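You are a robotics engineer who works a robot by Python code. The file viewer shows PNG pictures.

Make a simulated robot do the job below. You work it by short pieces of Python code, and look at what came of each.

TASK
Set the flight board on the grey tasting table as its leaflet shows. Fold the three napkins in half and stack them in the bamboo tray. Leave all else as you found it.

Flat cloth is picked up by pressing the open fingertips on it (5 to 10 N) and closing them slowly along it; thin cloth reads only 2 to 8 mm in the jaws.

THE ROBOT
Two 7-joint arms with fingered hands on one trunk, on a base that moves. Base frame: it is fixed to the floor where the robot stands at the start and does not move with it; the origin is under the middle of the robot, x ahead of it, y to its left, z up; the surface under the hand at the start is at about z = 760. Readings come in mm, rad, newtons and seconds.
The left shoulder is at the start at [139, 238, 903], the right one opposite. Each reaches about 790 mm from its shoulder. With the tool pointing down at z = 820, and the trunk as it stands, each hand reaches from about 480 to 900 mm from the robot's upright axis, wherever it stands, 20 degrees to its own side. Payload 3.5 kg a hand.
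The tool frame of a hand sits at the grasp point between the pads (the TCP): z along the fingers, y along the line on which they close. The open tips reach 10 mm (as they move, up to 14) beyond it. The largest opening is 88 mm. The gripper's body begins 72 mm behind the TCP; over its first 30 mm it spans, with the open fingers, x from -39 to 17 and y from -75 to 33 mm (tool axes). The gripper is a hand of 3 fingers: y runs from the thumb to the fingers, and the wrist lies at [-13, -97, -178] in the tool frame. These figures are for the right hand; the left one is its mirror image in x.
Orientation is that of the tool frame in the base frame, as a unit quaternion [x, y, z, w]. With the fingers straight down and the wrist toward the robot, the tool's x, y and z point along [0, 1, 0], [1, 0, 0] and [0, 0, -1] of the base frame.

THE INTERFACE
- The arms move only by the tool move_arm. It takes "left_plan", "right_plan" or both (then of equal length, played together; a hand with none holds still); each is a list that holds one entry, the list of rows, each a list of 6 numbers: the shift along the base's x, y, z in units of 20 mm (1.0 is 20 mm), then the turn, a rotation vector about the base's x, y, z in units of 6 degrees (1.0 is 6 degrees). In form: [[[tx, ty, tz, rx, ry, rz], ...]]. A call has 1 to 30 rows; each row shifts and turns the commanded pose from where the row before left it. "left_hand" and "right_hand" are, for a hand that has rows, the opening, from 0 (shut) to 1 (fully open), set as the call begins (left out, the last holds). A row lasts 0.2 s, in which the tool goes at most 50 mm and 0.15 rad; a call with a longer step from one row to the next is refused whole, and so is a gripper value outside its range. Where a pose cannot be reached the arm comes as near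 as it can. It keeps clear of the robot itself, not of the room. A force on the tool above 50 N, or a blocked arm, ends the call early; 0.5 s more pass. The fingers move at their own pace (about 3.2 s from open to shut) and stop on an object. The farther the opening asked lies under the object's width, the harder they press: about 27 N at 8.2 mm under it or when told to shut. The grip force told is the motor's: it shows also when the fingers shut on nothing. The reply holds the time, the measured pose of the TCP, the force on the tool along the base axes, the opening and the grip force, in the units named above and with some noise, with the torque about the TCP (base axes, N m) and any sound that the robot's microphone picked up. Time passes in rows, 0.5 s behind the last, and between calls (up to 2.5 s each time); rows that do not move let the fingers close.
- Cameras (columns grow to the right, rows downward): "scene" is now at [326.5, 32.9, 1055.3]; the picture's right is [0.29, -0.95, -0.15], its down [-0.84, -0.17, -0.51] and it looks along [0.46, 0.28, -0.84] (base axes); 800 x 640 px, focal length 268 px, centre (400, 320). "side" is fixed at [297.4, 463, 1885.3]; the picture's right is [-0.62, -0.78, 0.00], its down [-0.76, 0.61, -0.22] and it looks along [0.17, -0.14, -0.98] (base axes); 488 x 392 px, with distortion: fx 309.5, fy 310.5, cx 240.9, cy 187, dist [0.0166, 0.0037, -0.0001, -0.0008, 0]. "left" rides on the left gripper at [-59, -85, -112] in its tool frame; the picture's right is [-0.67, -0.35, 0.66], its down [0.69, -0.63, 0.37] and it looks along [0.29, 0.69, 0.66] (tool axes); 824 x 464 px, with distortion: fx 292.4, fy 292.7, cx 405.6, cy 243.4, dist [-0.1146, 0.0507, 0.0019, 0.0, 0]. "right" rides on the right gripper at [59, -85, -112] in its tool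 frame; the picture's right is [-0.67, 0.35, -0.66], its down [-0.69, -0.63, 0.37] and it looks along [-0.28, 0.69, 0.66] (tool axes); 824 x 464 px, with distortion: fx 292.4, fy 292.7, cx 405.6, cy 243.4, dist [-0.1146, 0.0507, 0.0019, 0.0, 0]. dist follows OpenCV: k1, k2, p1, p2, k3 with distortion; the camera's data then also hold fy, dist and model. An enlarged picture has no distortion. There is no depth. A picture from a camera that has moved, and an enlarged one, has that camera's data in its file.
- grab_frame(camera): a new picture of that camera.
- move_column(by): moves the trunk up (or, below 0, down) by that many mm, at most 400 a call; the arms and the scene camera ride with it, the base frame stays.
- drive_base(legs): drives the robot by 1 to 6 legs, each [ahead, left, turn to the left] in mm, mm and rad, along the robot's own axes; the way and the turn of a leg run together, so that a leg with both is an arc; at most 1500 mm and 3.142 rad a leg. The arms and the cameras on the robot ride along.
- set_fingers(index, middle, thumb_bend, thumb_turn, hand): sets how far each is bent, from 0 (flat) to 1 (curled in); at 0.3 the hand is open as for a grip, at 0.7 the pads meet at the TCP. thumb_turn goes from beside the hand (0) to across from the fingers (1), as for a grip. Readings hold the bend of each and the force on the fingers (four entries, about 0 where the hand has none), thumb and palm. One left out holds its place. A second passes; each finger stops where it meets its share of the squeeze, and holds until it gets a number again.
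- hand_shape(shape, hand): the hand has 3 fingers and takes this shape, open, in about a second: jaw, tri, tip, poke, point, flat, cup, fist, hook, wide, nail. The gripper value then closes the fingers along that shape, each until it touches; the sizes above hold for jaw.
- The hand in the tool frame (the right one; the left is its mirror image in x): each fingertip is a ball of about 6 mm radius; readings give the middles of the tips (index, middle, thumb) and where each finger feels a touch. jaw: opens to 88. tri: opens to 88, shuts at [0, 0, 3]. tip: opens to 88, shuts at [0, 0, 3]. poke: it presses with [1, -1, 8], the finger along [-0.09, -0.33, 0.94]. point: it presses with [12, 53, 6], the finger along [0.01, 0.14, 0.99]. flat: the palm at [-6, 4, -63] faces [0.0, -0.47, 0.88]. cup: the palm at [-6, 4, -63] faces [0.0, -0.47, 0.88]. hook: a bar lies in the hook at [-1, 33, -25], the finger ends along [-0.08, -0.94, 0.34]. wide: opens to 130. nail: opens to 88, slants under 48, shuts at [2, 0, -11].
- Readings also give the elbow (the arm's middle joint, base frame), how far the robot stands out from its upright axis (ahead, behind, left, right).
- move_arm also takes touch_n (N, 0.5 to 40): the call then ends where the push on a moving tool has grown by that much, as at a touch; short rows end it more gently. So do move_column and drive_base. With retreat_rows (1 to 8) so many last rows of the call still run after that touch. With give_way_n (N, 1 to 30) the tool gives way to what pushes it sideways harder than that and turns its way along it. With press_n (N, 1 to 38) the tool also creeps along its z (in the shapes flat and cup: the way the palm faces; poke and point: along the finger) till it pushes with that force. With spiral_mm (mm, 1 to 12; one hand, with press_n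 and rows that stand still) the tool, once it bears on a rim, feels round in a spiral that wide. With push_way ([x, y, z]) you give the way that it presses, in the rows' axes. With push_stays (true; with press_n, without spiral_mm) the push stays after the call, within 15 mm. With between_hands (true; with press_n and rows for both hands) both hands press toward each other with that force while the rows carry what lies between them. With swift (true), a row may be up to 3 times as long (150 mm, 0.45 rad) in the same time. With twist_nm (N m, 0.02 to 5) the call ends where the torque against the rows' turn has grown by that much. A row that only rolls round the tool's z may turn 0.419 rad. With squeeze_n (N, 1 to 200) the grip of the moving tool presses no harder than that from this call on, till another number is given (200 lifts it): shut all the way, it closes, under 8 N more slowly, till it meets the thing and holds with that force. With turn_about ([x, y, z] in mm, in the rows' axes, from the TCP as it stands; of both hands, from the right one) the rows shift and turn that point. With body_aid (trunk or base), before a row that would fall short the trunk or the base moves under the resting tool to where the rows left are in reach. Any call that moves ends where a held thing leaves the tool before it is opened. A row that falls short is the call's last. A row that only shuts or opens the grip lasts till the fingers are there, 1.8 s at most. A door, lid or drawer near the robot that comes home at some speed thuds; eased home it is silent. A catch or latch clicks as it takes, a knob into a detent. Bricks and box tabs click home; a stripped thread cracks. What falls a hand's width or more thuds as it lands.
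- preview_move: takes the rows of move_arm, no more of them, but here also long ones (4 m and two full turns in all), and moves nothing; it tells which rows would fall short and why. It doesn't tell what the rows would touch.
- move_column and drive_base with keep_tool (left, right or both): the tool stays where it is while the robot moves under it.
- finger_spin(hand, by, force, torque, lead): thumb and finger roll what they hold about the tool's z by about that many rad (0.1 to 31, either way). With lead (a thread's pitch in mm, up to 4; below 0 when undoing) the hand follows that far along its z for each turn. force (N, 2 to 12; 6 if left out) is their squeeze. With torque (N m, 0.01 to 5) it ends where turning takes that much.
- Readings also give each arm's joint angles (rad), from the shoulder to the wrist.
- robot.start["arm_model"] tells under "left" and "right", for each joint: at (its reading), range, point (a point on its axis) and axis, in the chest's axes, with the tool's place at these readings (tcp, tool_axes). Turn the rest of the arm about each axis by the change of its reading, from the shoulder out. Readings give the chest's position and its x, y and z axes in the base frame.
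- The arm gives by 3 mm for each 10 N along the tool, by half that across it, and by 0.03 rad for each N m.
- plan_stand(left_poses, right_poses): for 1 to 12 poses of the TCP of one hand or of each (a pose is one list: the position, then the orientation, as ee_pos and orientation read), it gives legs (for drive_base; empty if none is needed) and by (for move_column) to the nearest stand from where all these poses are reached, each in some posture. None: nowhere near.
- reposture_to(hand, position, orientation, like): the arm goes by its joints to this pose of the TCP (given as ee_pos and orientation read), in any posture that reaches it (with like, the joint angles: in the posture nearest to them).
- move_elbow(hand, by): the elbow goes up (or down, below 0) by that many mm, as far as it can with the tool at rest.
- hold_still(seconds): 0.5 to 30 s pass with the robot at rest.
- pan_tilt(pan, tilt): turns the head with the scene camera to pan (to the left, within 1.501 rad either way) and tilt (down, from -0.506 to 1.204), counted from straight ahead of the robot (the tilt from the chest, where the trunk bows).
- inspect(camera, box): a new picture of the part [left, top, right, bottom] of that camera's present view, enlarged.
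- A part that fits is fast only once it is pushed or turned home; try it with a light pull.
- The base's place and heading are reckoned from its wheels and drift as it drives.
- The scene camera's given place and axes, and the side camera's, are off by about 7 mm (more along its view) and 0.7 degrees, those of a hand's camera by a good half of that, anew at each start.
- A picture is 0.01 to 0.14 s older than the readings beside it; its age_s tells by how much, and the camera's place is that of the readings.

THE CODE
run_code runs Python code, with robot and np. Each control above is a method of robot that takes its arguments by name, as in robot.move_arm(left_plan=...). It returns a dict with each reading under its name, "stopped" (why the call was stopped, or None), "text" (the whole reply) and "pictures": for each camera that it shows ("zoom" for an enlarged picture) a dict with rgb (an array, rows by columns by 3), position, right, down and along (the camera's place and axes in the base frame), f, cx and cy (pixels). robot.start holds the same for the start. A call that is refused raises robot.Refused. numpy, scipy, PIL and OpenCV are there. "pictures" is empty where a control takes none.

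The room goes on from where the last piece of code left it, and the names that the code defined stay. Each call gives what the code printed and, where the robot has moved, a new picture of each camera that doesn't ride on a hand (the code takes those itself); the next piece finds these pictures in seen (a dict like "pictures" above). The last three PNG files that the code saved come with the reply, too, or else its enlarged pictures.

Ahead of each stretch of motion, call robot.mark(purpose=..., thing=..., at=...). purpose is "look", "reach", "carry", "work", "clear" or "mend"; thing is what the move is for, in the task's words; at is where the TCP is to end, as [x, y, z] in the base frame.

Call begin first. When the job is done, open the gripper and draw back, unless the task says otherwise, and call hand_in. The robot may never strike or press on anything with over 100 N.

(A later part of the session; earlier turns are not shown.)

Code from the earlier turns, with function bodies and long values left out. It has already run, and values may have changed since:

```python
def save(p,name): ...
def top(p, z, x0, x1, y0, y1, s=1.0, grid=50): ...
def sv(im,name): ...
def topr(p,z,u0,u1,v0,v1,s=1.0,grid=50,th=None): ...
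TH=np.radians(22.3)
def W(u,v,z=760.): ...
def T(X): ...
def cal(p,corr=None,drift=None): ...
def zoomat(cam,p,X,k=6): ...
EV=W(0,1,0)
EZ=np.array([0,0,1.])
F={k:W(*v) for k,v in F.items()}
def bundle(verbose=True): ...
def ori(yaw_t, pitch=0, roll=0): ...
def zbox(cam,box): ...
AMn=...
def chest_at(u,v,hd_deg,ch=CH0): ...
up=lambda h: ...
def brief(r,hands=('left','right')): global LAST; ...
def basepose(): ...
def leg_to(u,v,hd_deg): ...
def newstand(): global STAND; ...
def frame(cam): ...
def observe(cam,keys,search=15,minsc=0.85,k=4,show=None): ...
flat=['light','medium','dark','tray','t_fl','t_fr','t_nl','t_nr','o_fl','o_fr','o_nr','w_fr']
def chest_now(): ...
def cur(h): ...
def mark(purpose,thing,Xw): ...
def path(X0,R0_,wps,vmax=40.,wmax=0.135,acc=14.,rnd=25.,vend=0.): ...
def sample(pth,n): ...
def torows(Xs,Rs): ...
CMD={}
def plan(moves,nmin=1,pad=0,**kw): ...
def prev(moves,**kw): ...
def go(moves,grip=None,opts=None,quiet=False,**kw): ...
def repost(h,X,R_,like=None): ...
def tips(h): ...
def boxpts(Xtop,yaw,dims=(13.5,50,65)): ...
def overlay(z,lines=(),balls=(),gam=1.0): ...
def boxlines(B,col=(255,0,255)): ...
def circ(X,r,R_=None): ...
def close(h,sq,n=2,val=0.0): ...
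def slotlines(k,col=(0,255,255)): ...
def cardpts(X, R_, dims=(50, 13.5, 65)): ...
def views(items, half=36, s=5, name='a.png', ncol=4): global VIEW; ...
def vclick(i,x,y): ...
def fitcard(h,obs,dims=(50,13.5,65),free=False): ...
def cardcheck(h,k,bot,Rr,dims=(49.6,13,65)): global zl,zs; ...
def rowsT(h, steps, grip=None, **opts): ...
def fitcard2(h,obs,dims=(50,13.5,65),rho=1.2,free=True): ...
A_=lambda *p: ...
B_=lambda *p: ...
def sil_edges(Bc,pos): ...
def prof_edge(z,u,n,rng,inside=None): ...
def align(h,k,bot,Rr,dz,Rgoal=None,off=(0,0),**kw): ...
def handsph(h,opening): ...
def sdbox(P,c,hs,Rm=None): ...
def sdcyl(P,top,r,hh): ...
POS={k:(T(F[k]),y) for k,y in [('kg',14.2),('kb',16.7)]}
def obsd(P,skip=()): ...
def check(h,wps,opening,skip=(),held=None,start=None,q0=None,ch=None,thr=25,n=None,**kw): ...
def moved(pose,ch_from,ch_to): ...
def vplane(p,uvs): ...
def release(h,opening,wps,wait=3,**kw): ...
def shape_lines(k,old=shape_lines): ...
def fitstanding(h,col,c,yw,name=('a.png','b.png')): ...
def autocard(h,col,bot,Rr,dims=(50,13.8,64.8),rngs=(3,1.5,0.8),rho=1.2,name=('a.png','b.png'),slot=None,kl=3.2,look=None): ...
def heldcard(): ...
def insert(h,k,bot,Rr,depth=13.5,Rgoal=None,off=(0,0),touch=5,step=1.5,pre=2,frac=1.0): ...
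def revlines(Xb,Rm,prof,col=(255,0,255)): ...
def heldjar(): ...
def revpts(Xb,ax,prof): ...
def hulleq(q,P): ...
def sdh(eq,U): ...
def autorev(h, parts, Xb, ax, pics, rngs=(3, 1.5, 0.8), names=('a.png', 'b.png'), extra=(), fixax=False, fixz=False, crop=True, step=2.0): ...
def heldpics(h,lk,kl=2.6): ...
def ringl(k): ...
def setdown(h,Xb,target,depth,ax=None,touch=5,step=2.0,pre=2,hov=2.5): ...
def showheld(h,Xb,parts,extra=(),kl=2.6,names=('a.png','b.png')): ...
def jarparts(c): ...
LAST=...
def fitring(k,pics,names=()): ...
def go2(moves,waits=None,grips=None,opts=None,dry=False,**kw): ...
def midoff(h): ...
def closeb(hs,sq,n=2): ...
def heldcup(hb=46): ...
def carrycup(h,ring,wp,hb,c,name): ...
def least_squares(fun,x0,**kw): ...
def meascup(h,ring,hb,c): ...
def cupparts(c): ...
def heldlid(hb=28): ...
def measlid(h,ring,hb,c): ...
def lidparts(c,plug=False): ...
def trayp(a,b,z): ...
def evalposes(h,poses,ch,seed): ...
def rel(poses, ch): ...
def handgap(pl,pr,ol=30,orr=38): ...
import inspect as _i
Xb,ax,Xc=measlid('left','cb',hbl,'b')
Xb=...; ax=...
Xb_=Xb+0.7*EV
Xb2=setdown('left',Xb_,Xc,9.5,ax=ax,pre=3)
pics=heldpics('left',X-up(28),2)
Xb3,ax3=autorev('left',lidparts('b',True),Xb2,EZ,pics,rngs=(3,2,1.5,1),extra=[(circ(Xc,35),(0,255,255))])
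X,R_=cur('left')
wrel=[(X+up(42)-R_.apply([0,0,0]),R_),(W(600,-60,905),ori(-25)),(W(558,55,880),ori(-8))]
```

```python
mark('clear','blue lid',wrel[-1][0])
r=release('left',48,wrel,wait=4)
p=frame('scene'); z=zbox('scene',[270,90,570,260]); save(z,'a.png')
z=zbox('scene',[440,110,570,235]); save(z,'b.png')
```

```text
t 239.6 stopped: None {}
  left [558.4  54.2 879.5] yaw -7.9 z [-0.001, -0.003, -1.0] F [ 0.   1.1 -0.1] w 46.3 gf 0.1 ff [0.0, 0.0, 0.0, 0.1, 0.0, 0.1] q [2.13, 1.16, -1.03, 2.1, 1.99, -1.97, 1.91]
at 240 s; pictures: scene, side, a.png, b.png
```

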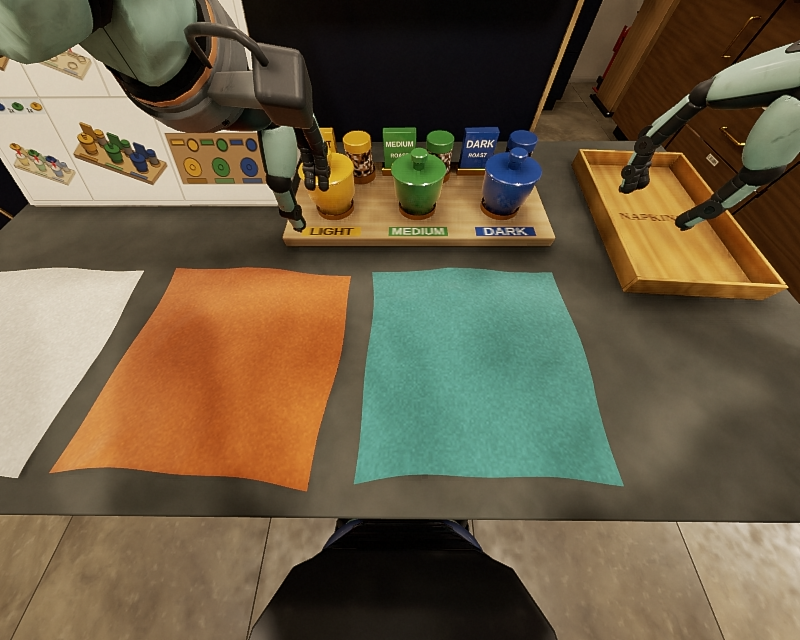

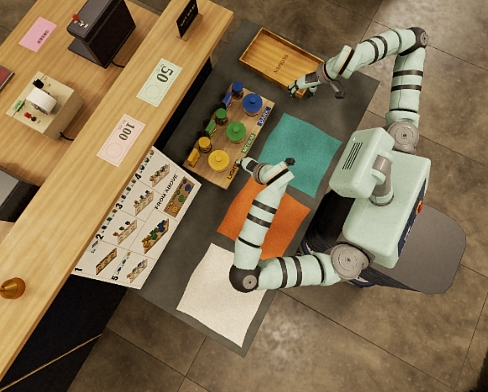

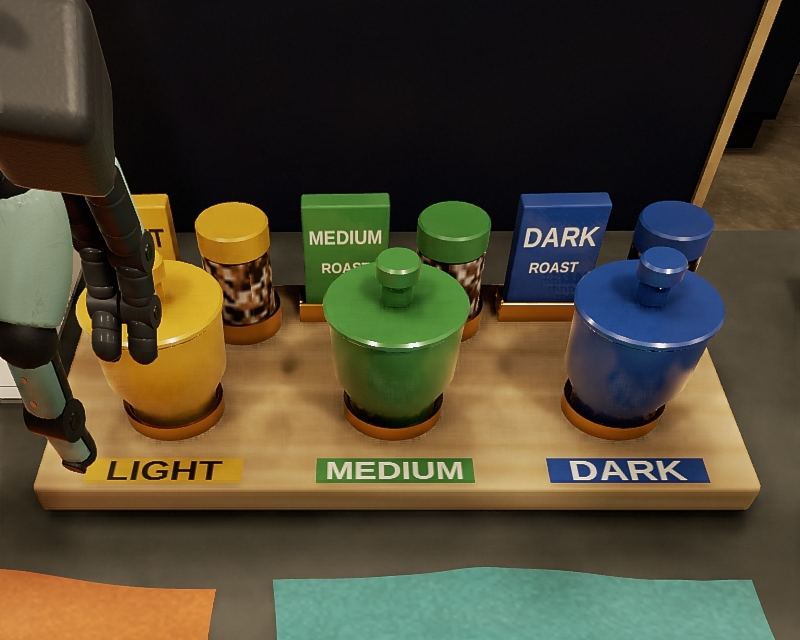

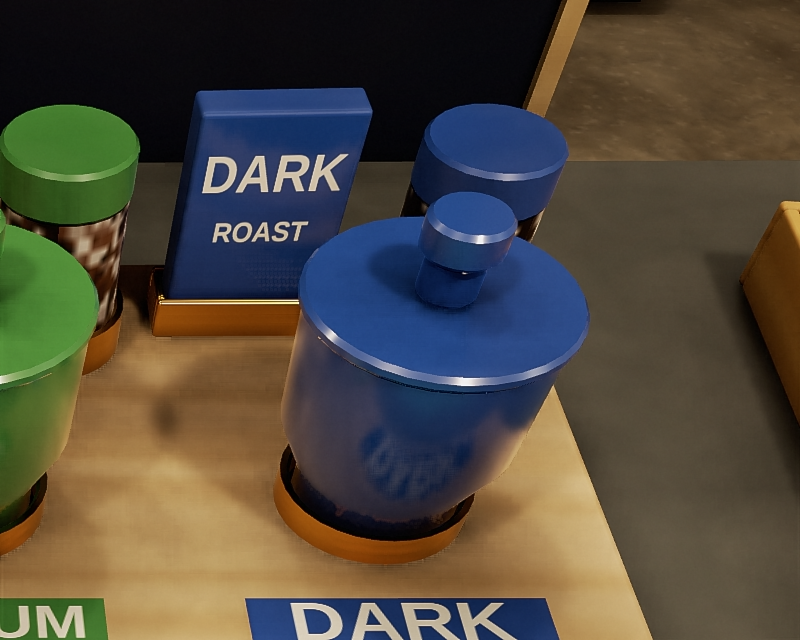

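```python
pics=heldpics('left',Xc+up(3),3)
try:
    Xb3,ax3=autorev('left',lidparts('b',True),Xc-up(6),EZ,pics,rngs=(3,2,1.5,1)); print('bottom-rim',T(Xb3-Xc))
except Exception as e: print(e)
p=frame('scene'); ps_teal=p
im=topr(cal(p),762,280,620,-300,330,s=1.5,grid=50); print(type(im), getattr(im,'shape',None) or im.size)
sv(np.asarray(im),'c.png')
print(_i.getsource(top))
```

```text
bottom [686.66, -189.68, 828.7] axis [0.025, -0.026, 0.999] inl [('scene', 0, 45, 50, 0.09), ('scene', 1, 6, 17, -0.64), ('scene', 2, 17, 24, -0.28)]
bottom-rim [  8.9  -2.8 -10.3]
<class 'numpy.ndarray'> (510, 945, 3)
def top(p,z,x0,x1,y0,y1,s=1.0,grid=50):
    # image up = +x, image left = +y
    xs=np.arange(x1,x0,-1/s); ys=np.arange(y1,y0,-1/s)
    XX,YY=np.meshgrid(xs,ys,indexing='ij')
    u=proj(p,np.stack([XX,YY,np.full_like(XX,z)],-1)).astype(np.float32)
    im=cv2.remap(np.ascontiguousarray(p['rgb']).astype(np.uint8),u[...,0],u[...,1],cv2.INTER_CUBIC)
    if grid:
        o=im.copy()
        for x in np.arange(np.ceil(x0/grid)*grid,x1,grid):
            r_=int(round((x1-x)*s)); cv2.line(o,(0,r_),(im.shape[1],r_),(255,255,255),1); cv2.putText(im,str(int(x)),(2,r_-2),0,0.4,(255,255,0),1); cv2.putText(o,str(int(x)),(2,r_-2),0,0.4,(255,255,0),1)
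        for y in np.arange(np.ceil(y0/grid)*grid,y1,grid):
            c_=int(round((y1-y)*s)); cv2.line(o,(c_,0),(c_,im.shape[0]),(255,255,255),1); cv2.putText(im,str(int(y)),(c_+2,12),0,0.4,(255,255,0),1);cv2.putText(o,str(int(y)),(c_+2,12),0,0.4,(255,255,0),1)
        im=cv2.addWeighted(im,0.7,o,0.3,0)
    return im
at 240 s; pictures: a.png, c.png
```

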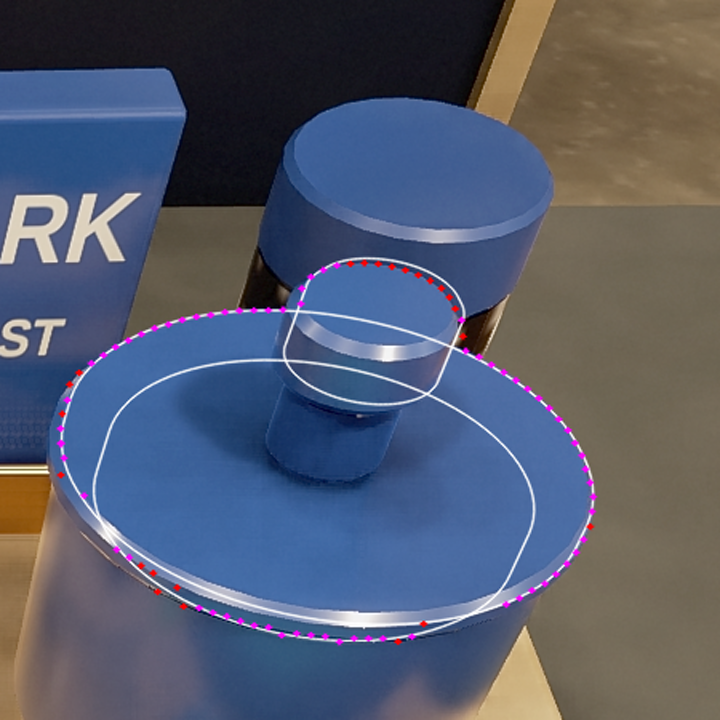

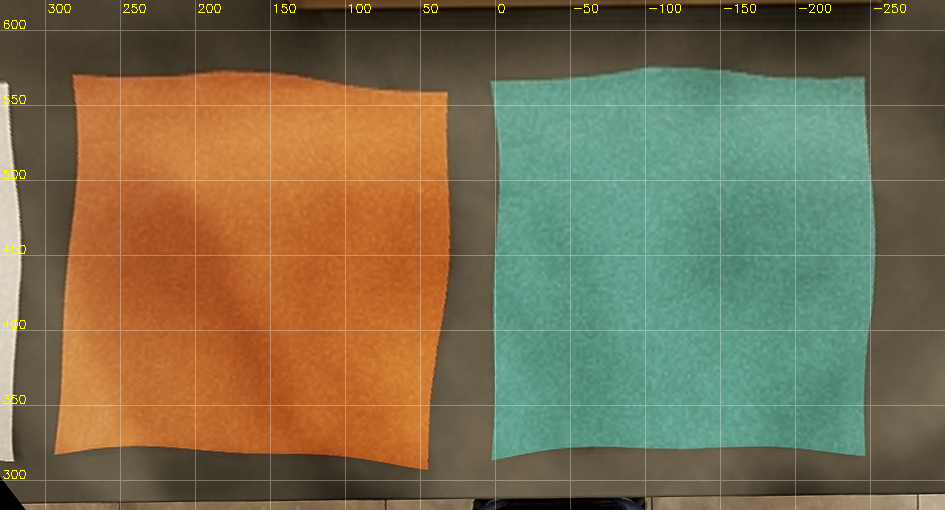

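```python
s_=frame('side')
a=topr(cal(p),0,-400,2200,-2200,200,s=0.3,grid=200); b=topr(cal(s_),0,-400,2200,-2200,200,s=0.3,grid=200)
g=lambda im:(255*(im/255.)**0.7).astype(np.uint8)
sv(np.hstack([g(a),g(b)]),'a.png')
print([l for l in LAST['text'].split('\n') if 'stands' in l or 'chest' in l or 'elbow' in l or 'robot' in l or 'trunk' in l])
print(AMn['left']['rg'])
```

```text
['left_elbow: [242.0, 483.0, 988.0]', 'right_elbow: [471.0, -391.0, 1002.0]', 'trunk travel left (down, up): [-20.0, 435.0]', 'robot x, y, heading: [14.5, -43.4, 0.403]', 'stands out: [620.0, 260.0, 460.0, 560.0]', 'chest position: [121.4, 0.5, 908.7]', 'chest axes: [[0.8081, 0.3442, -0.478], [-0.3916, 0.9201, 0.0006], [0.44, 0.1867, 0.8784]]']
[[-1.2  3. ]
 [-0.4  2.6]
 [-2.6  2.6]
 [ 0.   2.5]
 [-2.9  2.9]
 [-2.9  2.9]
 [-3.   3. ]]
at 240 s; pictures: a.png
```

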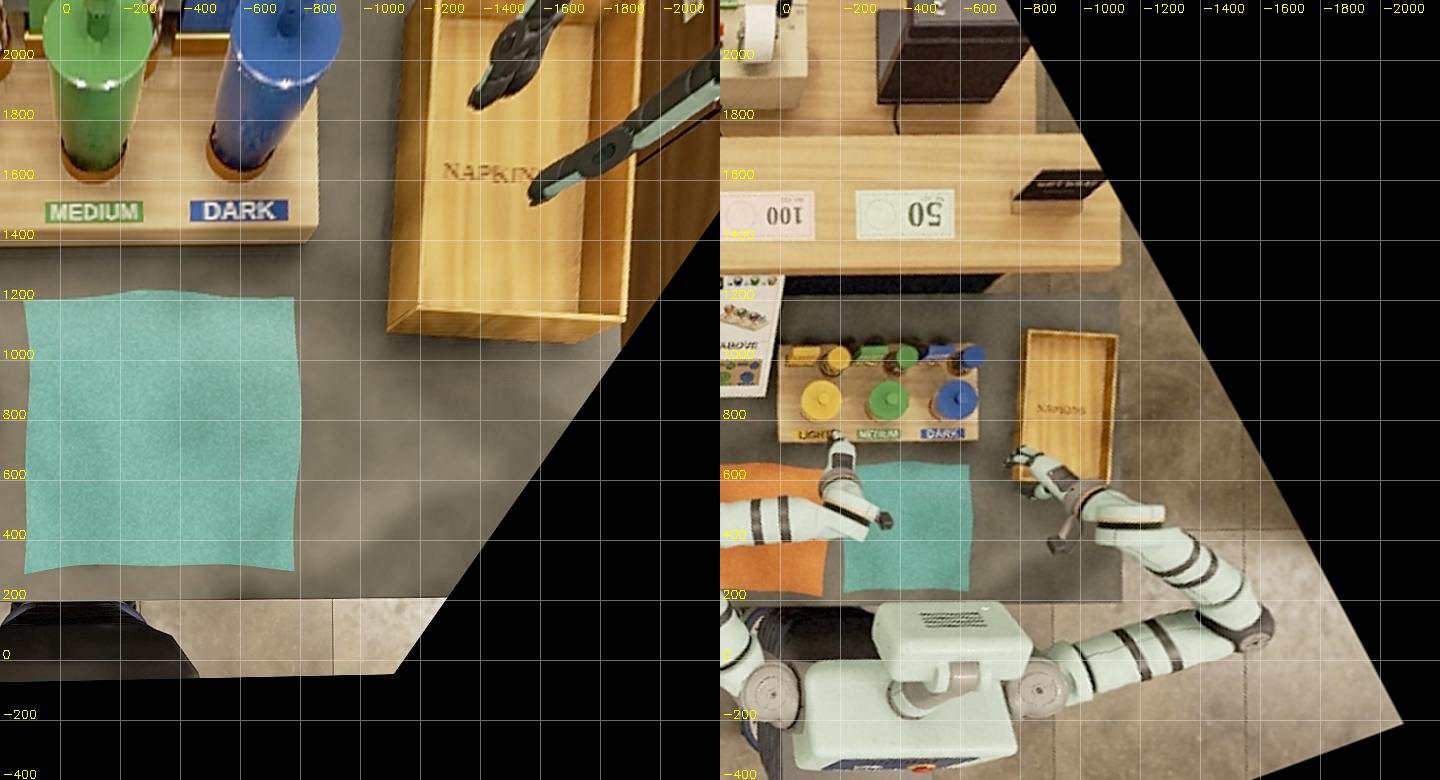

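```python
ch1=chest_now()
for back in (-118,-100):
  ch2=chest_at(back,-121.5,0)
  for yw in (0,5,8,12):
    pl=(W(441.5,-22,770),ori(-yw)); pr=(W(443,-222,770),ori(yw))
    L=[(pl[0]+up(h),pl[1]) for h in(100,40,0,140)]; Rr=[(pr[0]+up(h),pr[1]) for h in(100,40,0,140)]
    print(back,yw,handgap(pl,pr,48,48),evalposes('left',L,ch2,LAST['left_joint angles']),evalposes('right',Rr,ch2,LAST['right_joint angles']))
# preview equivalents in the present stand
ch2=chest_at(-118,-121.5,0)
for yw in (0,8):
    pl=moved((W(441.5,-22,800),ori(-yw)),ch2,ch1); pr=moved((W(443,-222,800),ori(yw)),ch2,ch1)
    prev({'left':[pl],'right':[pr]})
```

```text
-118 0 34.0 (np.float64(0.0), np.float64(0.27), [np.float64(2.13), np.float64(2.21), np.float64(2.24), np.float64(2.05)], [2.4, 1.2, -1.2, 2.1, 2.1, -2.0, 2.1]) (np.float64(0.0), np.float64(0.27), [np.float64(2.13), np.float64(2.22), np.float64(2.25), np.float64(2.06)], [2.4, 1.2, -1.3, 2.1, 2.1, -1.9, 2.0])
-118 5 49.3 (np.float64(0.0), np.float64(0.26), [np.float64(2.13), np.float64(2.22), np.float64(2.25), np.float64(2.06)], [2.3, 1.2, -1.1, 2.1, 2.1, -2.0, 2.0]) (np.float64(0.0), np.float64(0.26), [np.float64(2.14), np.float64(2.22), np.float64(2.25), np.float64(2.06)], [2.4, 1.2, -1.2, 2.1, 2.1, -1.9, 1.9])
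-118 8 58.8 (np.float64(0.0), np.float64(0.26), [np.float64(2.14), np.float64(2.22), np.float64(2.25), np.float64(2.06)], [2.3, 1.2, -1.1, 2.1, 2.1, -2.0, 1.9]) (np.float64(0.0), np.float64(0.26), [np.float64(2.14), np.float64(2.22), np.float64(2.25), np.float64(2.07)], [2.3, 1.2, -1.2, 2.1, 2.1, -1.9, 1.8])
-118 12 71.9 (np.float64(0.0), np.float64(0.26), [np.float64(2.14), np.float64(2.22), np.float64(2.25), np.float64(2.06)], [2.2, 1.2, -1.0, 2.1, 2.1, -1.9, 1.8]) (np.float64(0.0), np.float64(0.26), [np.float64(2.14), np.float64(2.22), np.float64(2.26), np.float64(2.07)], [2.3, 1.2, -1.2, 2.1, 2.1, -1.8, 1.7])
-100 0 34.0 (np.float64(0.0), np.float64(0.21), [np.float64(2.19), np.float64(2.27), np.float64(2.31), np.float64(2.11)], [2.4, 1.2, -1.2, 2.1, 2.2, -2.0, 2.1]) (np.float64(0.0), np.float64(0.2), [np.float64(2.2), np.float64(2.28), np.float64(2.31), np.float64(2.12)], [2.4, 1.2, -1.3, 2.1, 2.1, -2.0, 2.1])
-100 5 49.3 (np.float64(0.0), np.float64(0.2), [np.float64(2.2), np.float64(2.28), np.float64(2.31), np.float64(2.12)], [2.3, 1.2, -1.1, 2.1, 2.1, -2.0, 2.0]) (np.float64(0.0), np.float64(0.19), [np.float64(2.2), np.float64(2.29), np.float64(2.32), np.float64(2.13)], [2.4, 1.2, -1.2, 2.1, 2.1, -1.9, 2.0])
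-100 8 58.8 (np.float64(0.0), np.float64(0.2), [np.float64(2.2), np.float64(2.28), np.float64(2.32), np.float64(2.12)], [2.3, 1.2, -1.1, 2.1, 2.1, -2.0, 1.9]) (np.float64(0.0), np.float64(0.19), [np.float64(2.2), np.float64(2.29), np.float64(2.32), np.float64(2.13)], [2.4, 1.3, -1.2, 2.1, 2.1, -1.9, 1.9])
-100 12 71.9 (np.float64(0.0), np.float64(0.2), [np.float64(2.2), np.float64(2.28), np.float64(2.32), np.float64(2.12)], [2.3, 1.2, -1.0, 2.1, 2.1, -1.9, 1.9]) (np.float64(0.0), np.float64(0.19), [np.float64(2.2), np.float64(2.29), np.float64(2.32), np.float64(2.13)], [2.3, 1.3, -1.2, 2.1, 2.1, -1.8, 1.8])
7 rows: every row is in reach
7 rows: every row is in reach
at 240 s; pictures: scene, side
```

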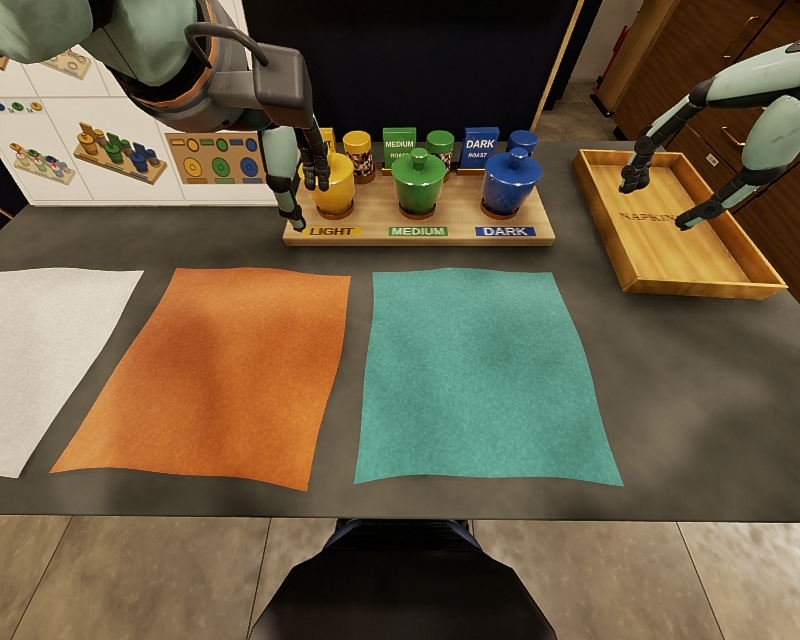

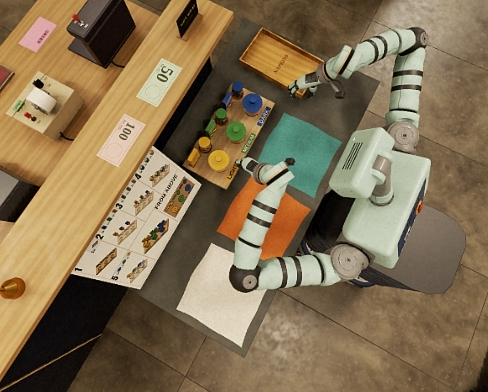

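```python
mark('reach','teal napkin',W(441.5,-22,770))
lg=leg_to(-118,-121.5,0); print(lg)
r=robot.drive_base(legs=[lg]); newstand(); CMD.clear(); brief(r)
print(list(F), flat)
```

```text
[-116.05593090858802, -74.70612132846851, -0.013697235793664553]
t 241.5 stopped: None {}
  left [443.9 -26.3 878.6] yaw -8.7 z [-0.001, -0.003, -1.0] F [ 0.2  0.2 -0.6] w 46.3 gf 0.0 ff [0.0, 0.0, 0.0, 0.0, 0.0, 0.0] q [2.13, 1.16, -1.03, 2.1, 1.99, -1.97, 1.91]
  right [ 411.9 -341.3  903.4] yaw 24.1 z [-0.003, -0.0, -1.0] F [ 2.  -1.7 -0.5] w 38.6 gf 0.0 ff [0.1, 0.0, 0.0, 0.0, 0.0, 0.0] q [2.12, 1.72, -1.04, 2.18, 2.17, -1.53, 1.09]
['light', 'medium', 'dark', 't_fl', 't_fr', 't_nl', 't_nr', 'o_fl', 'o_fr', 'o_nr', 'w_fl', 'w_fr', 'tray', 'jy', 'jb', 'jg', 'lb', 'lg', 'ly', 'sy', 'sg', 'sb', 'ry', 'rg', 'rb', 'cy', 'cg', 'cb', 'ky', 'kg', 'kb', 'uy', 'ug', 'ub', 'kb2', 'kg2'] ['light', 'medium', 'dark', 'tray', 't_fl', 't_fr', 't_nl', 't_nr', 'o_fl', 'o_fr', 'o_nr', 'w_fr']
at 242 s; pictures: scene, side
```

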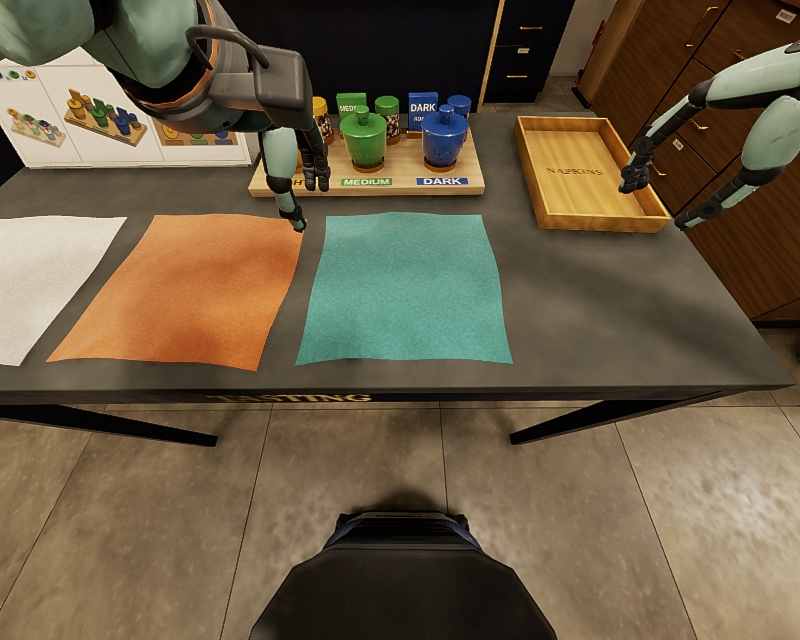

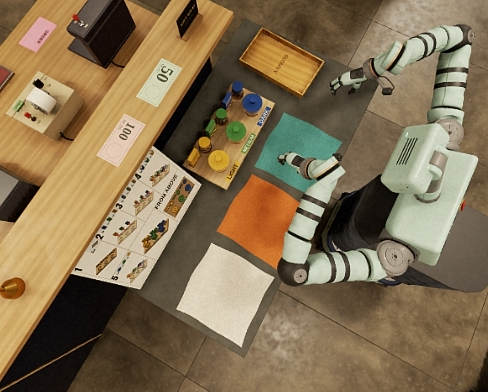

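```python
p=observe('scene',[k for k in flat if k not in('light','o_fr')])
observe('left',['t_fr','t_nr','dark','tray','t_nl'],k=3); observe('right',['t_fl','t_nl','t_nr','dark','medium','t_fr'],k=3)
bundle(); brief(LAST); print(T(basepose()[0]),np.degrees(basepose()[1]-TH))
sv(topr(cal(p),762,280,620,-300,60,s=2,grid=50),'a.png')
for k in flat: print(k,T(F[k]))
```

```text
scene medium 0.96 [-0.3, 0.1]; dark 0.99 [-0.3, 0.3]; tray 1.00 [-0.3, 0.6]; t_fl 0.98 [-0.1, 0.2]; t_fr 0.99 [0.0, 0.5]; t_nl 0.94 [0.0, 0.3]; t_nr 0.97 [0.2, 0.6]; o_fl 0.97 [0.1, -0.3]; o_nr 0.98 [0.2, 0.6]; w_fr 1.00 [0.3, -0.3]
left t_fr 0.99 [0.1, -0.1]; dark 0.99 [0.1, 0.0]
right t_fl 0.96 [0.2, -0.5]; t_nr 0.97 [0.1, 0.2]; dark 0.96 [0.3, -0.2]; medium 0.92 [0.1, -0.4]; t_fr 0.99 [0.3, 0.1]
side [0.09, 0.07, -0.11] [ 3.9 -0.3 -0.1]
scene [0.4, 0.42, 0.02] [-0.4  3.1  0.4]
left [0.07, -0.2, -0.09] [-0.6 -2.8  4.9]
right [-0.07, -0.27, 0.28] [ 0.4 -0.1 -1.2]
stand 1 [0.7 0.4] -0.22
stand 2 [ 1.4 -0. ] -0.27
stand 3 [ 2.  -0.8] -0.38
stand 4 [ 0.7 -0.1] -0.01
stand 5 [ 0.7 -0.7] 0.03
rms 0.28 [('jy', 'scene', np.float64(1.0))]
t 241.5 stopped: None {}
  left [443.7 -26.5 878.6] yaw -8.6 z [-0.001, -0.003, -1.0] F [ 0.2  0.2 -0.6] w 46.3 gf 0.0 ff [0.0, 0.0, 0.0, 0.0, 0.0, 0.0] q [2.13, 1.16, -1.03, 2.1, 1.99, -1.97, 1.91]
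  right [ 411.9 -341.5  903.4] yaw 24.2 z [-0.003, -0.0, -1.0] F [ 2.  -1.7 -0.5] w 38.6 gf 0.0 ff [0.1, 0.0, 0.0, 0.0, 0.0, 0.0] q [2.12, 1.72, -1.04, 2.18, 2.17, -1.53, 1.09]
[-119.4 -122.7    0. ] 0.2518819879623218
light [623.6  72.4 781.4]
medium [625.3 -51.3 781.3]
dark [ 627.1 -173.9  781.3]
tray [ 677.2 -419.4  766. ]
t_fl [565.4   2.  761.8]
t_fr [ 568.1 -246.8  761.7]
t_nl [313.5   1.6 762.5]
t_nr [ 316.2 -247.2  761.9]
o_fl [569.1 280.6 762.2]
o_fr [558.5  31.7 761.7]
o_nr [306.5  44.5 762.4]
w_fr [564.4 324.9 761.3]
at 242 s; pictures: a.png
```

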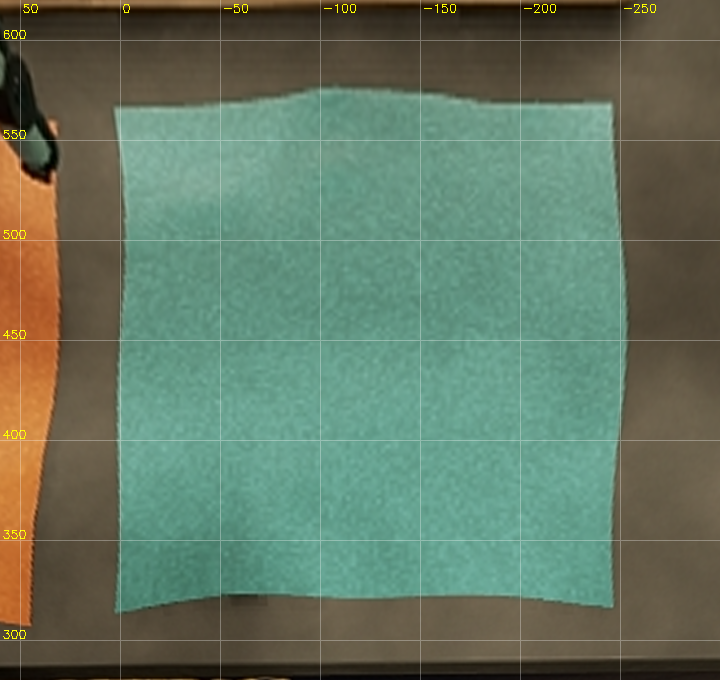

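```python
print(LAST['left_fingertips'],LAST['right_fingertips'])
PL=(W(441.5,-25,777),ori(-3)); PR=(W(443.5,-224,777),ori(3))
mv={'left':[PL],'right':[(W(441,-232,805),ori(5)),PR]}
sm=prev(mv)
print([handgap((sm['left'][0][i],sm['left'][1][i]),(sm['right'][0][i],sm['right'][1][i]),48,48) for i in range(len(sm['left'][0]))])
mark('reach','teal napkin',PL[0]-up(6))
r=go(mv,grip={'left':48/88,'right':48/88},vmax=35)
print(r['left_fingertips'],r['right_fingertips'])
```

```text
[[-6.1, 29.8, 2.8], [10.2, 30.6, 3.4], [0.5, -30.7, 3.1]] [[5.4, 25.1, 4.1], [-8.7, 26.0, 2.7], [0.7, -27.3, 2.5]]
8 rows: every row is in reach
[207.1, 200.3, 182.0, 152.3, 115.9, 80.0, 53.9, 44.9, 42.1]
t 243.6 stopped: None {}
  left [441.4 -24.7 777.2] yaw -3.0 z [0.005, 0.003, -1.0] F [0.3 0.4 0.3] w 46.3 gf 0.0 ff [0.1, 0.0, 0.0, 0.0, 0.0, 0.1] q [1.94, 1.12, -1.15, 2.23, 1.7, -1.92, 2.1]
  right [ 442.8 -223.4  777.1] yaw 3.2 z [0.002, 0.001, -1.0] F [-0.3  0.1  1.5] w 47.0 gf 0.0 ff [0.0, 0.0, 0.1, 0.0, 0.0, 0.1] q [2.08, 1.18, -1.32, 2.23, 1.66, -1.74, 2.06]
  >> ["left joints allow a turn about the tool's z of: [2.269, -1.571]", "right joints allow a turn about the tool's z of: [1.571, -2.269]"]
[[-6.1, 29.8, 2.8], [10.2, 30.6, 3.4], [0.5, -30.7, 3.1]] [[4.8, 29.6, 3.9], [-9.2, 29.5, 2.7], [0.5, -30.5, 3.0]]
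at 244 s; pictures: scene, side
```

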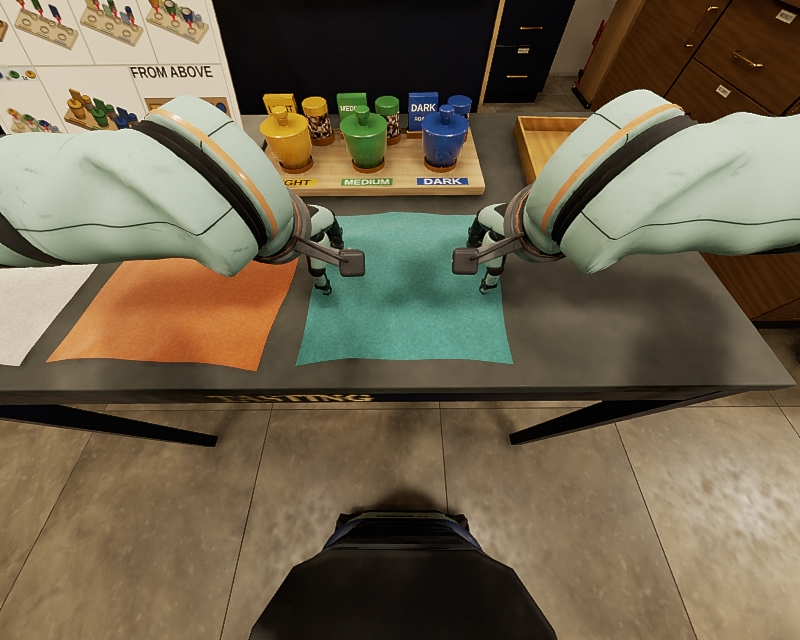

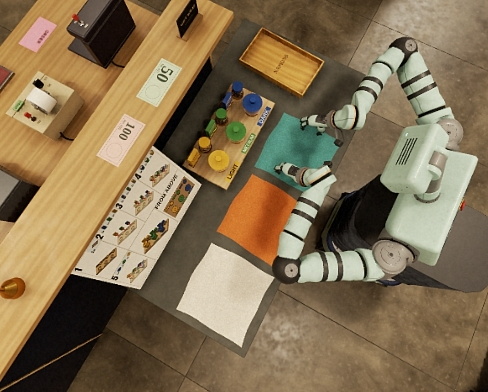

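```python
def both(rowsL,rowsR,**k):
    r=robot.move_arm(left_plan=[rowsL],right_plan=[rowsR],**k); CMD.clear(); brief(r)
    ex=[l for l in r['text'].split('\n') if not l.startswith(('left_','right_','time','trunk tr','robot x','stands out','chest ','head pan','left joints','right joints'))]
    if ex: print('  >>',ex)
    print('  ',r['left_fingertips'],r['right_fingertips']); return r
Z=[[0.]*6]
r=both(Z*6,Z*6,press_n=7)
def hp(gam=0.8):
    a=frame('left'); b=frame('right'); im=np.vstack([a['rgb'],b['rgb']]); sv((255*(im/255.)**gam).astype(np.uint8),'h.png'); return a,b
hp();
```

```text
t 245.3 stopped: None {}
  left [441.5 -24.6 770.2] yaw -3.0 z [0.006, 0.002, -1.0] F [1.1 1.7 7.7] w 47.5 gf 0.1 ff [0.0, 0.0, 0.1, 0.1, 0.0, 0.0] q [1.92, 1.12, -1.16, 2.23, 1.67, -1.9, 2.1]
  right [ 442.5 -223.9  770.2] yaw 3.2 z [0.002, 0.001, -1.0] F [ 1.3 -0.4  3.2] w 47.2 gf 0.1 ff [0.0, 0.1, 0.1, 0.0, 0.0, 0.0] q [2.06, 1.18, -1.33, 2.24, 1.64, -1.74, 2.06]
   [[-6.1, 29.8, 2.8], [8.7, 30.7, 2.5], [-0.4, -30.6, 2.9]] [[4.8, 29.6, 3.9], [-9.2, 29.5, 2.7], [0.5, -30.5, 3.0]]
at 245 s; pictures: scene, side, h.png
```

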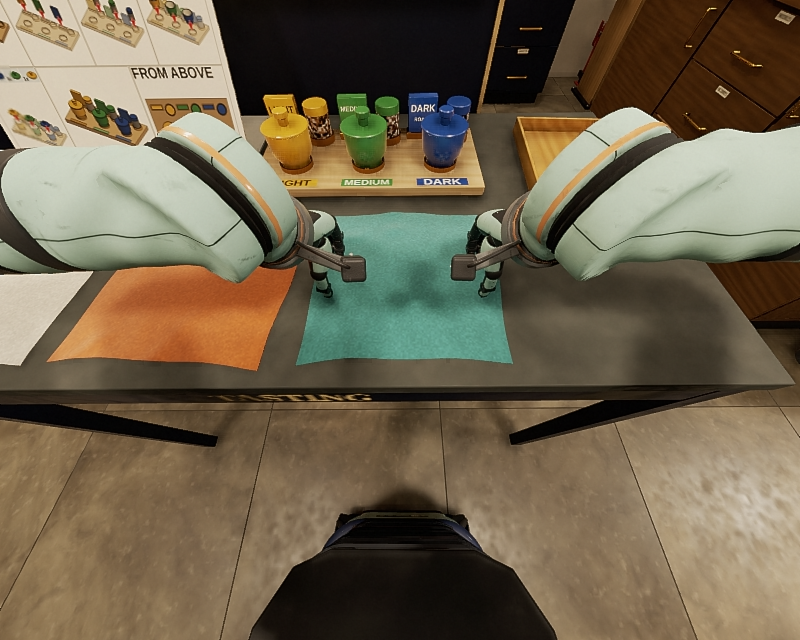

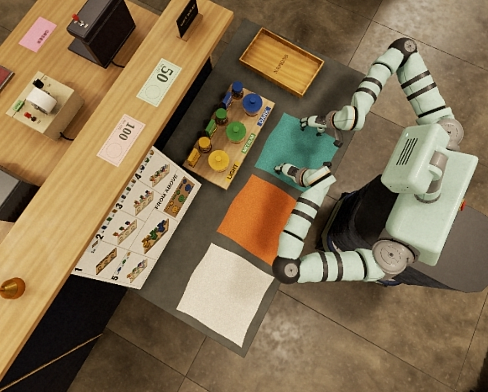

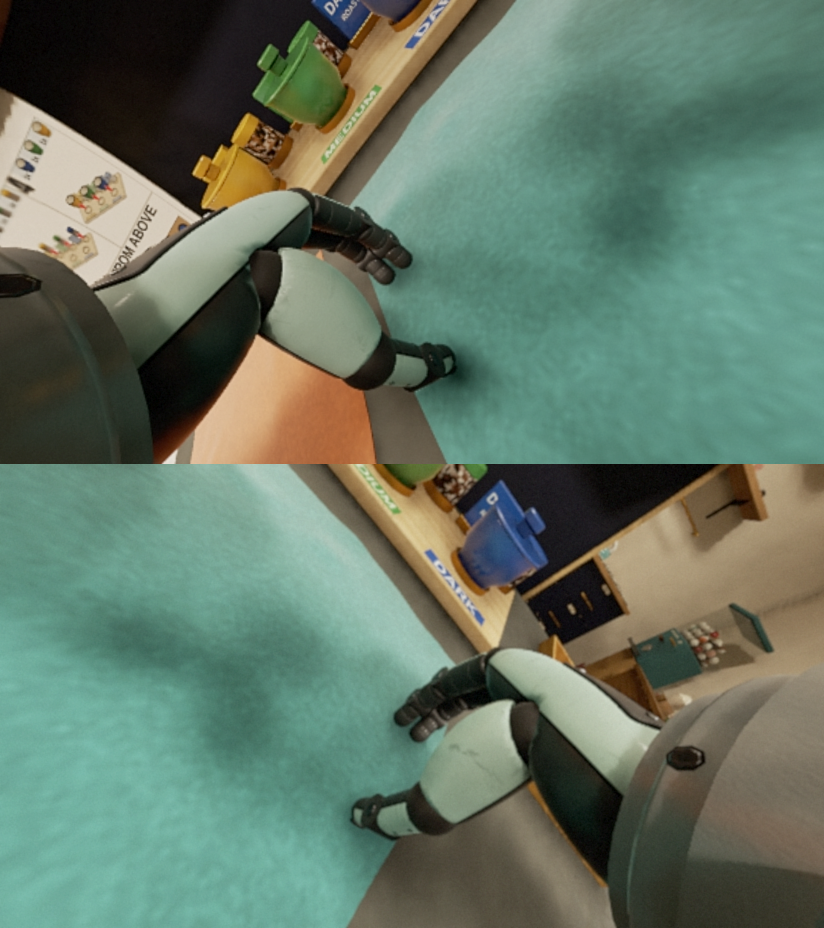

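```python
print(r['text'])
a=frame('left'); b=frame('right')
za=zoomat('left',a,cur('left')[0]-up(8),3); zb=zoomat('right',b,cur('right')[0]-up(8),3)
sv(np.vstack([za['rgb'],zb['rgb']]).astype(np.uint8),'h.png')
```

```text
time: 245.3
left_ee_pos: [417.3, 145.2, 770.2]
left_orientation: [0.579, 0.816, 0.003, 0.001]
left_force: [0.4, 2.0, 7.7]
left_mean force: [0.26, 1.06, 4.1]
left_ft_torque: [-0.06, 0.09, 0.02]
left_gripper_width: 47.5
left_grip_force: 0.1
left_shape: jaw
left_bend: [0.48, 0.48, 0.48, 1.0]
left_finger forces: [0.0, 0.0, 0.1, 0.1, 0.0, 0.0]
left_fingertips: [[-6.1, 29.8, 2.8], [8.7, 30.7, 2.5], [-0.4, -30.6, 2.9]]
left_joint angles: [1.925, 1.115, -1.155, 2.227, 1.67, -1.904, 2.103]
left_elbow: [178.0, 374.0, 935.0]
right_ee_pos: [493.7, -38.8, 770.2]
right_orientation: [0.534, 0.846, 0.001, 0.0]
right_force: [1.4, 0.1, 3.2]
right_mean force: [1.28, 0.3, 1.54]
right_ft_torque: [-0.14, 0.06, 0.28]
right_gripper_width: 47.2
right_grip_force: 0.1
right_shape: jaw
right_bend: [0.48, 0.49, 0.49, 1.0]
right_finger forces: [0.0, 0.1, 0.1, 0.0, 0.0, 0.0]
right_fingertips: [[4.8, 29.6, 3.9], [-9.2, 29.5, 2.7], [0.5, -30.5, 3.0]]
right_joint angles: [2.063, 1.182, -1.328, 2.238, 1.635, -1.735, 2.059]
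right_elbow: [473.0, -373.0, 967.0]
left joints allow a turn about the tool's z of: [2.269, -1.571]
right joints allow a turn about the tool's z of: [1.571, -2.269]
trunk travel left (down, up): [-20.0, 435.0]
robot x, y, heading: [-64.6, -158.1, 0.393]
stands out: [620.0, 260.0, 460.0, 470.0]
chest position: [42.0, -112.3, 908.9]
chest axes: [[0.8131, 0.3332, -0.4772], [-0.3791, 0.9253, 0.0001], [0.4416, 0.1809, 0.8788]]
head pan, tilt: [0.002, 0.548]
at 245 s; pictures: h.png
```

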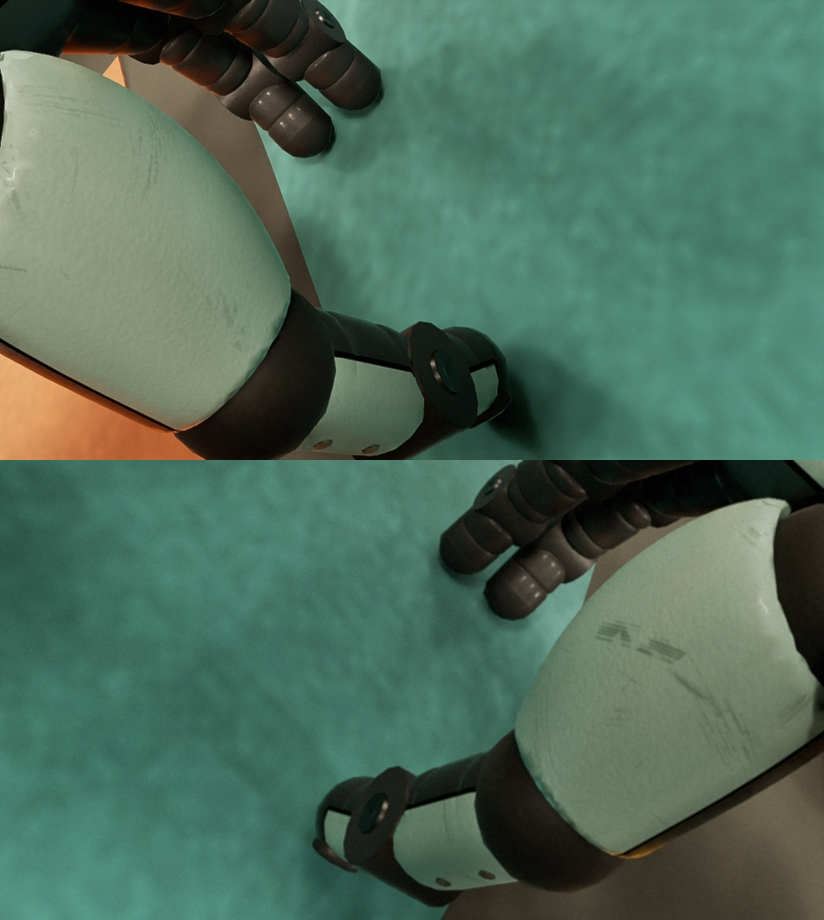

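```python
r=both(Z*4,Z*4,press_n=7)
print(r['left_mean force'],r['right_mean force'])
```

```text
t 246.5 stopped: None {}
  left [441.6 -24.6 770.3] yaw -3.0 z [0.01, 0.004, -1.0] F [1.4 1.3 7. ] w 47.6 gf 0.0 ff [0.0, 0.0, 0.0, 0.0, 0.1, 0.0] q [1.92, 1.12, -1.16, 2.23, 1.66, -1.91, 2.1]
  right [ 442.4 -224.   770.1] yaw 3.2 z [0.006, 0.002, -1.0] F [ 1.7 -0.9  7.9] w 48.3 gf 0.1 ff [0.1, 0.0, 0.0, 0.0, 0.0, 0.1] q [2.06, 1.18, -1.33, 2.24, 1.63, -1.74, 2.06]
   [[-6.1, 29.8, 2.8], [8.7, 30.7, 2.5], [0.0, -31.1, 1.8]] [[4.8, 29.6, 3.9], [-9.2, 29.5, 2.7], [0.0, -31.3, 2.9]]
[0.6, 2.34, 7.09] [1.65, 0.13, 6.47]
at 247 s; pictures: scene, side
```

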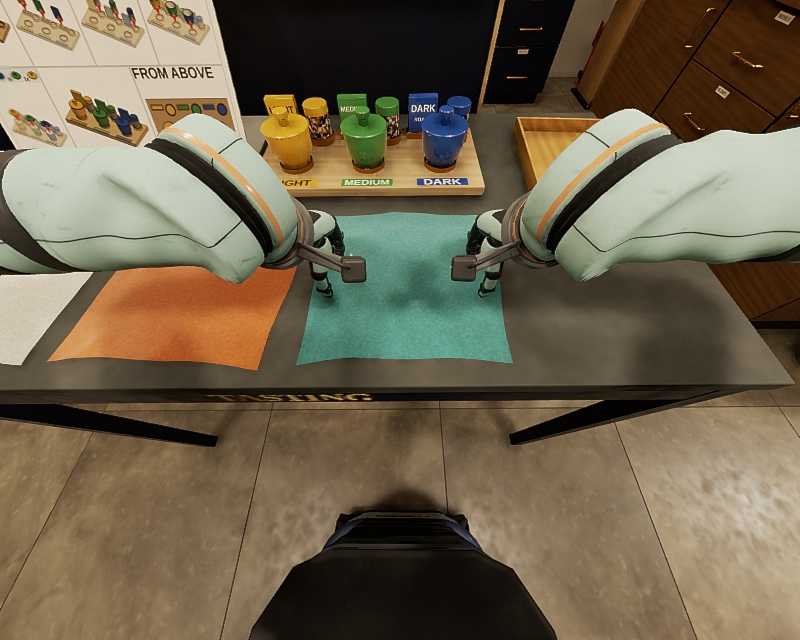

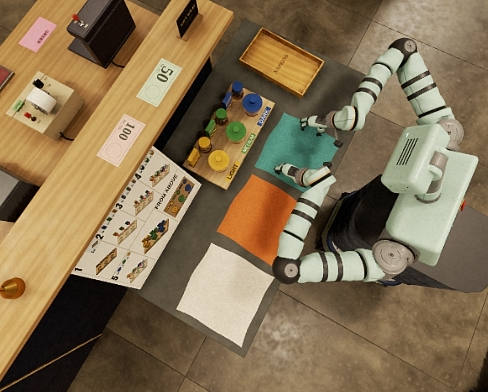

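```python
mark('work','teal napkin',cur('left')[0])
r=both(Z*12,Z*12,press_n=7,squeeze_n=7.8,left_hand=0.0,right_hand=0.0)
hp();
```

```text
t 249.8 stopped: stopped in row 1 (left hand): the held thing left the tool; the commanded pose is now the measured one {}
  left [443.1 -25.3 770.1] yaw -3.0 z [0.006, 0.002, -1.0] F [2.2 0.7 2.6] w 7.7 gf 0.1 ff [0.1, 0.0, 0.0, 0.0, 0.0, 0.0] q [1.93, 1.11, -1.15, 2.22, 1.67, -1.9, 2.1]
  right [ 442.4 -222.9  770.5] yaw 3.3 z [-0.004, 0.002, -1.0] F [ 1.3 -0.3  1.7] w 5.6 gf 8.0 ff [0.0, 0.0, 0.1, 0.0, 0.1, 0.0] q [2.07, 1.18, -1.33, 2.24, 1.64, -1.74, 2.06]
  >> ['stopped in row 1 (left hand): the held thing left the tool; the commanded pose is now the measured one']
   [[-4.8, 5.2, 3.0], [10.4, 21.1, 2.9], [0.1, -4.9, 2.4]] [[5.2, 12.5, 1.6], [-9.1, 10.5, 2.8], [0.1, 0.1, 0.8]]
at 250 s; pictures: scene, side, h.png
```

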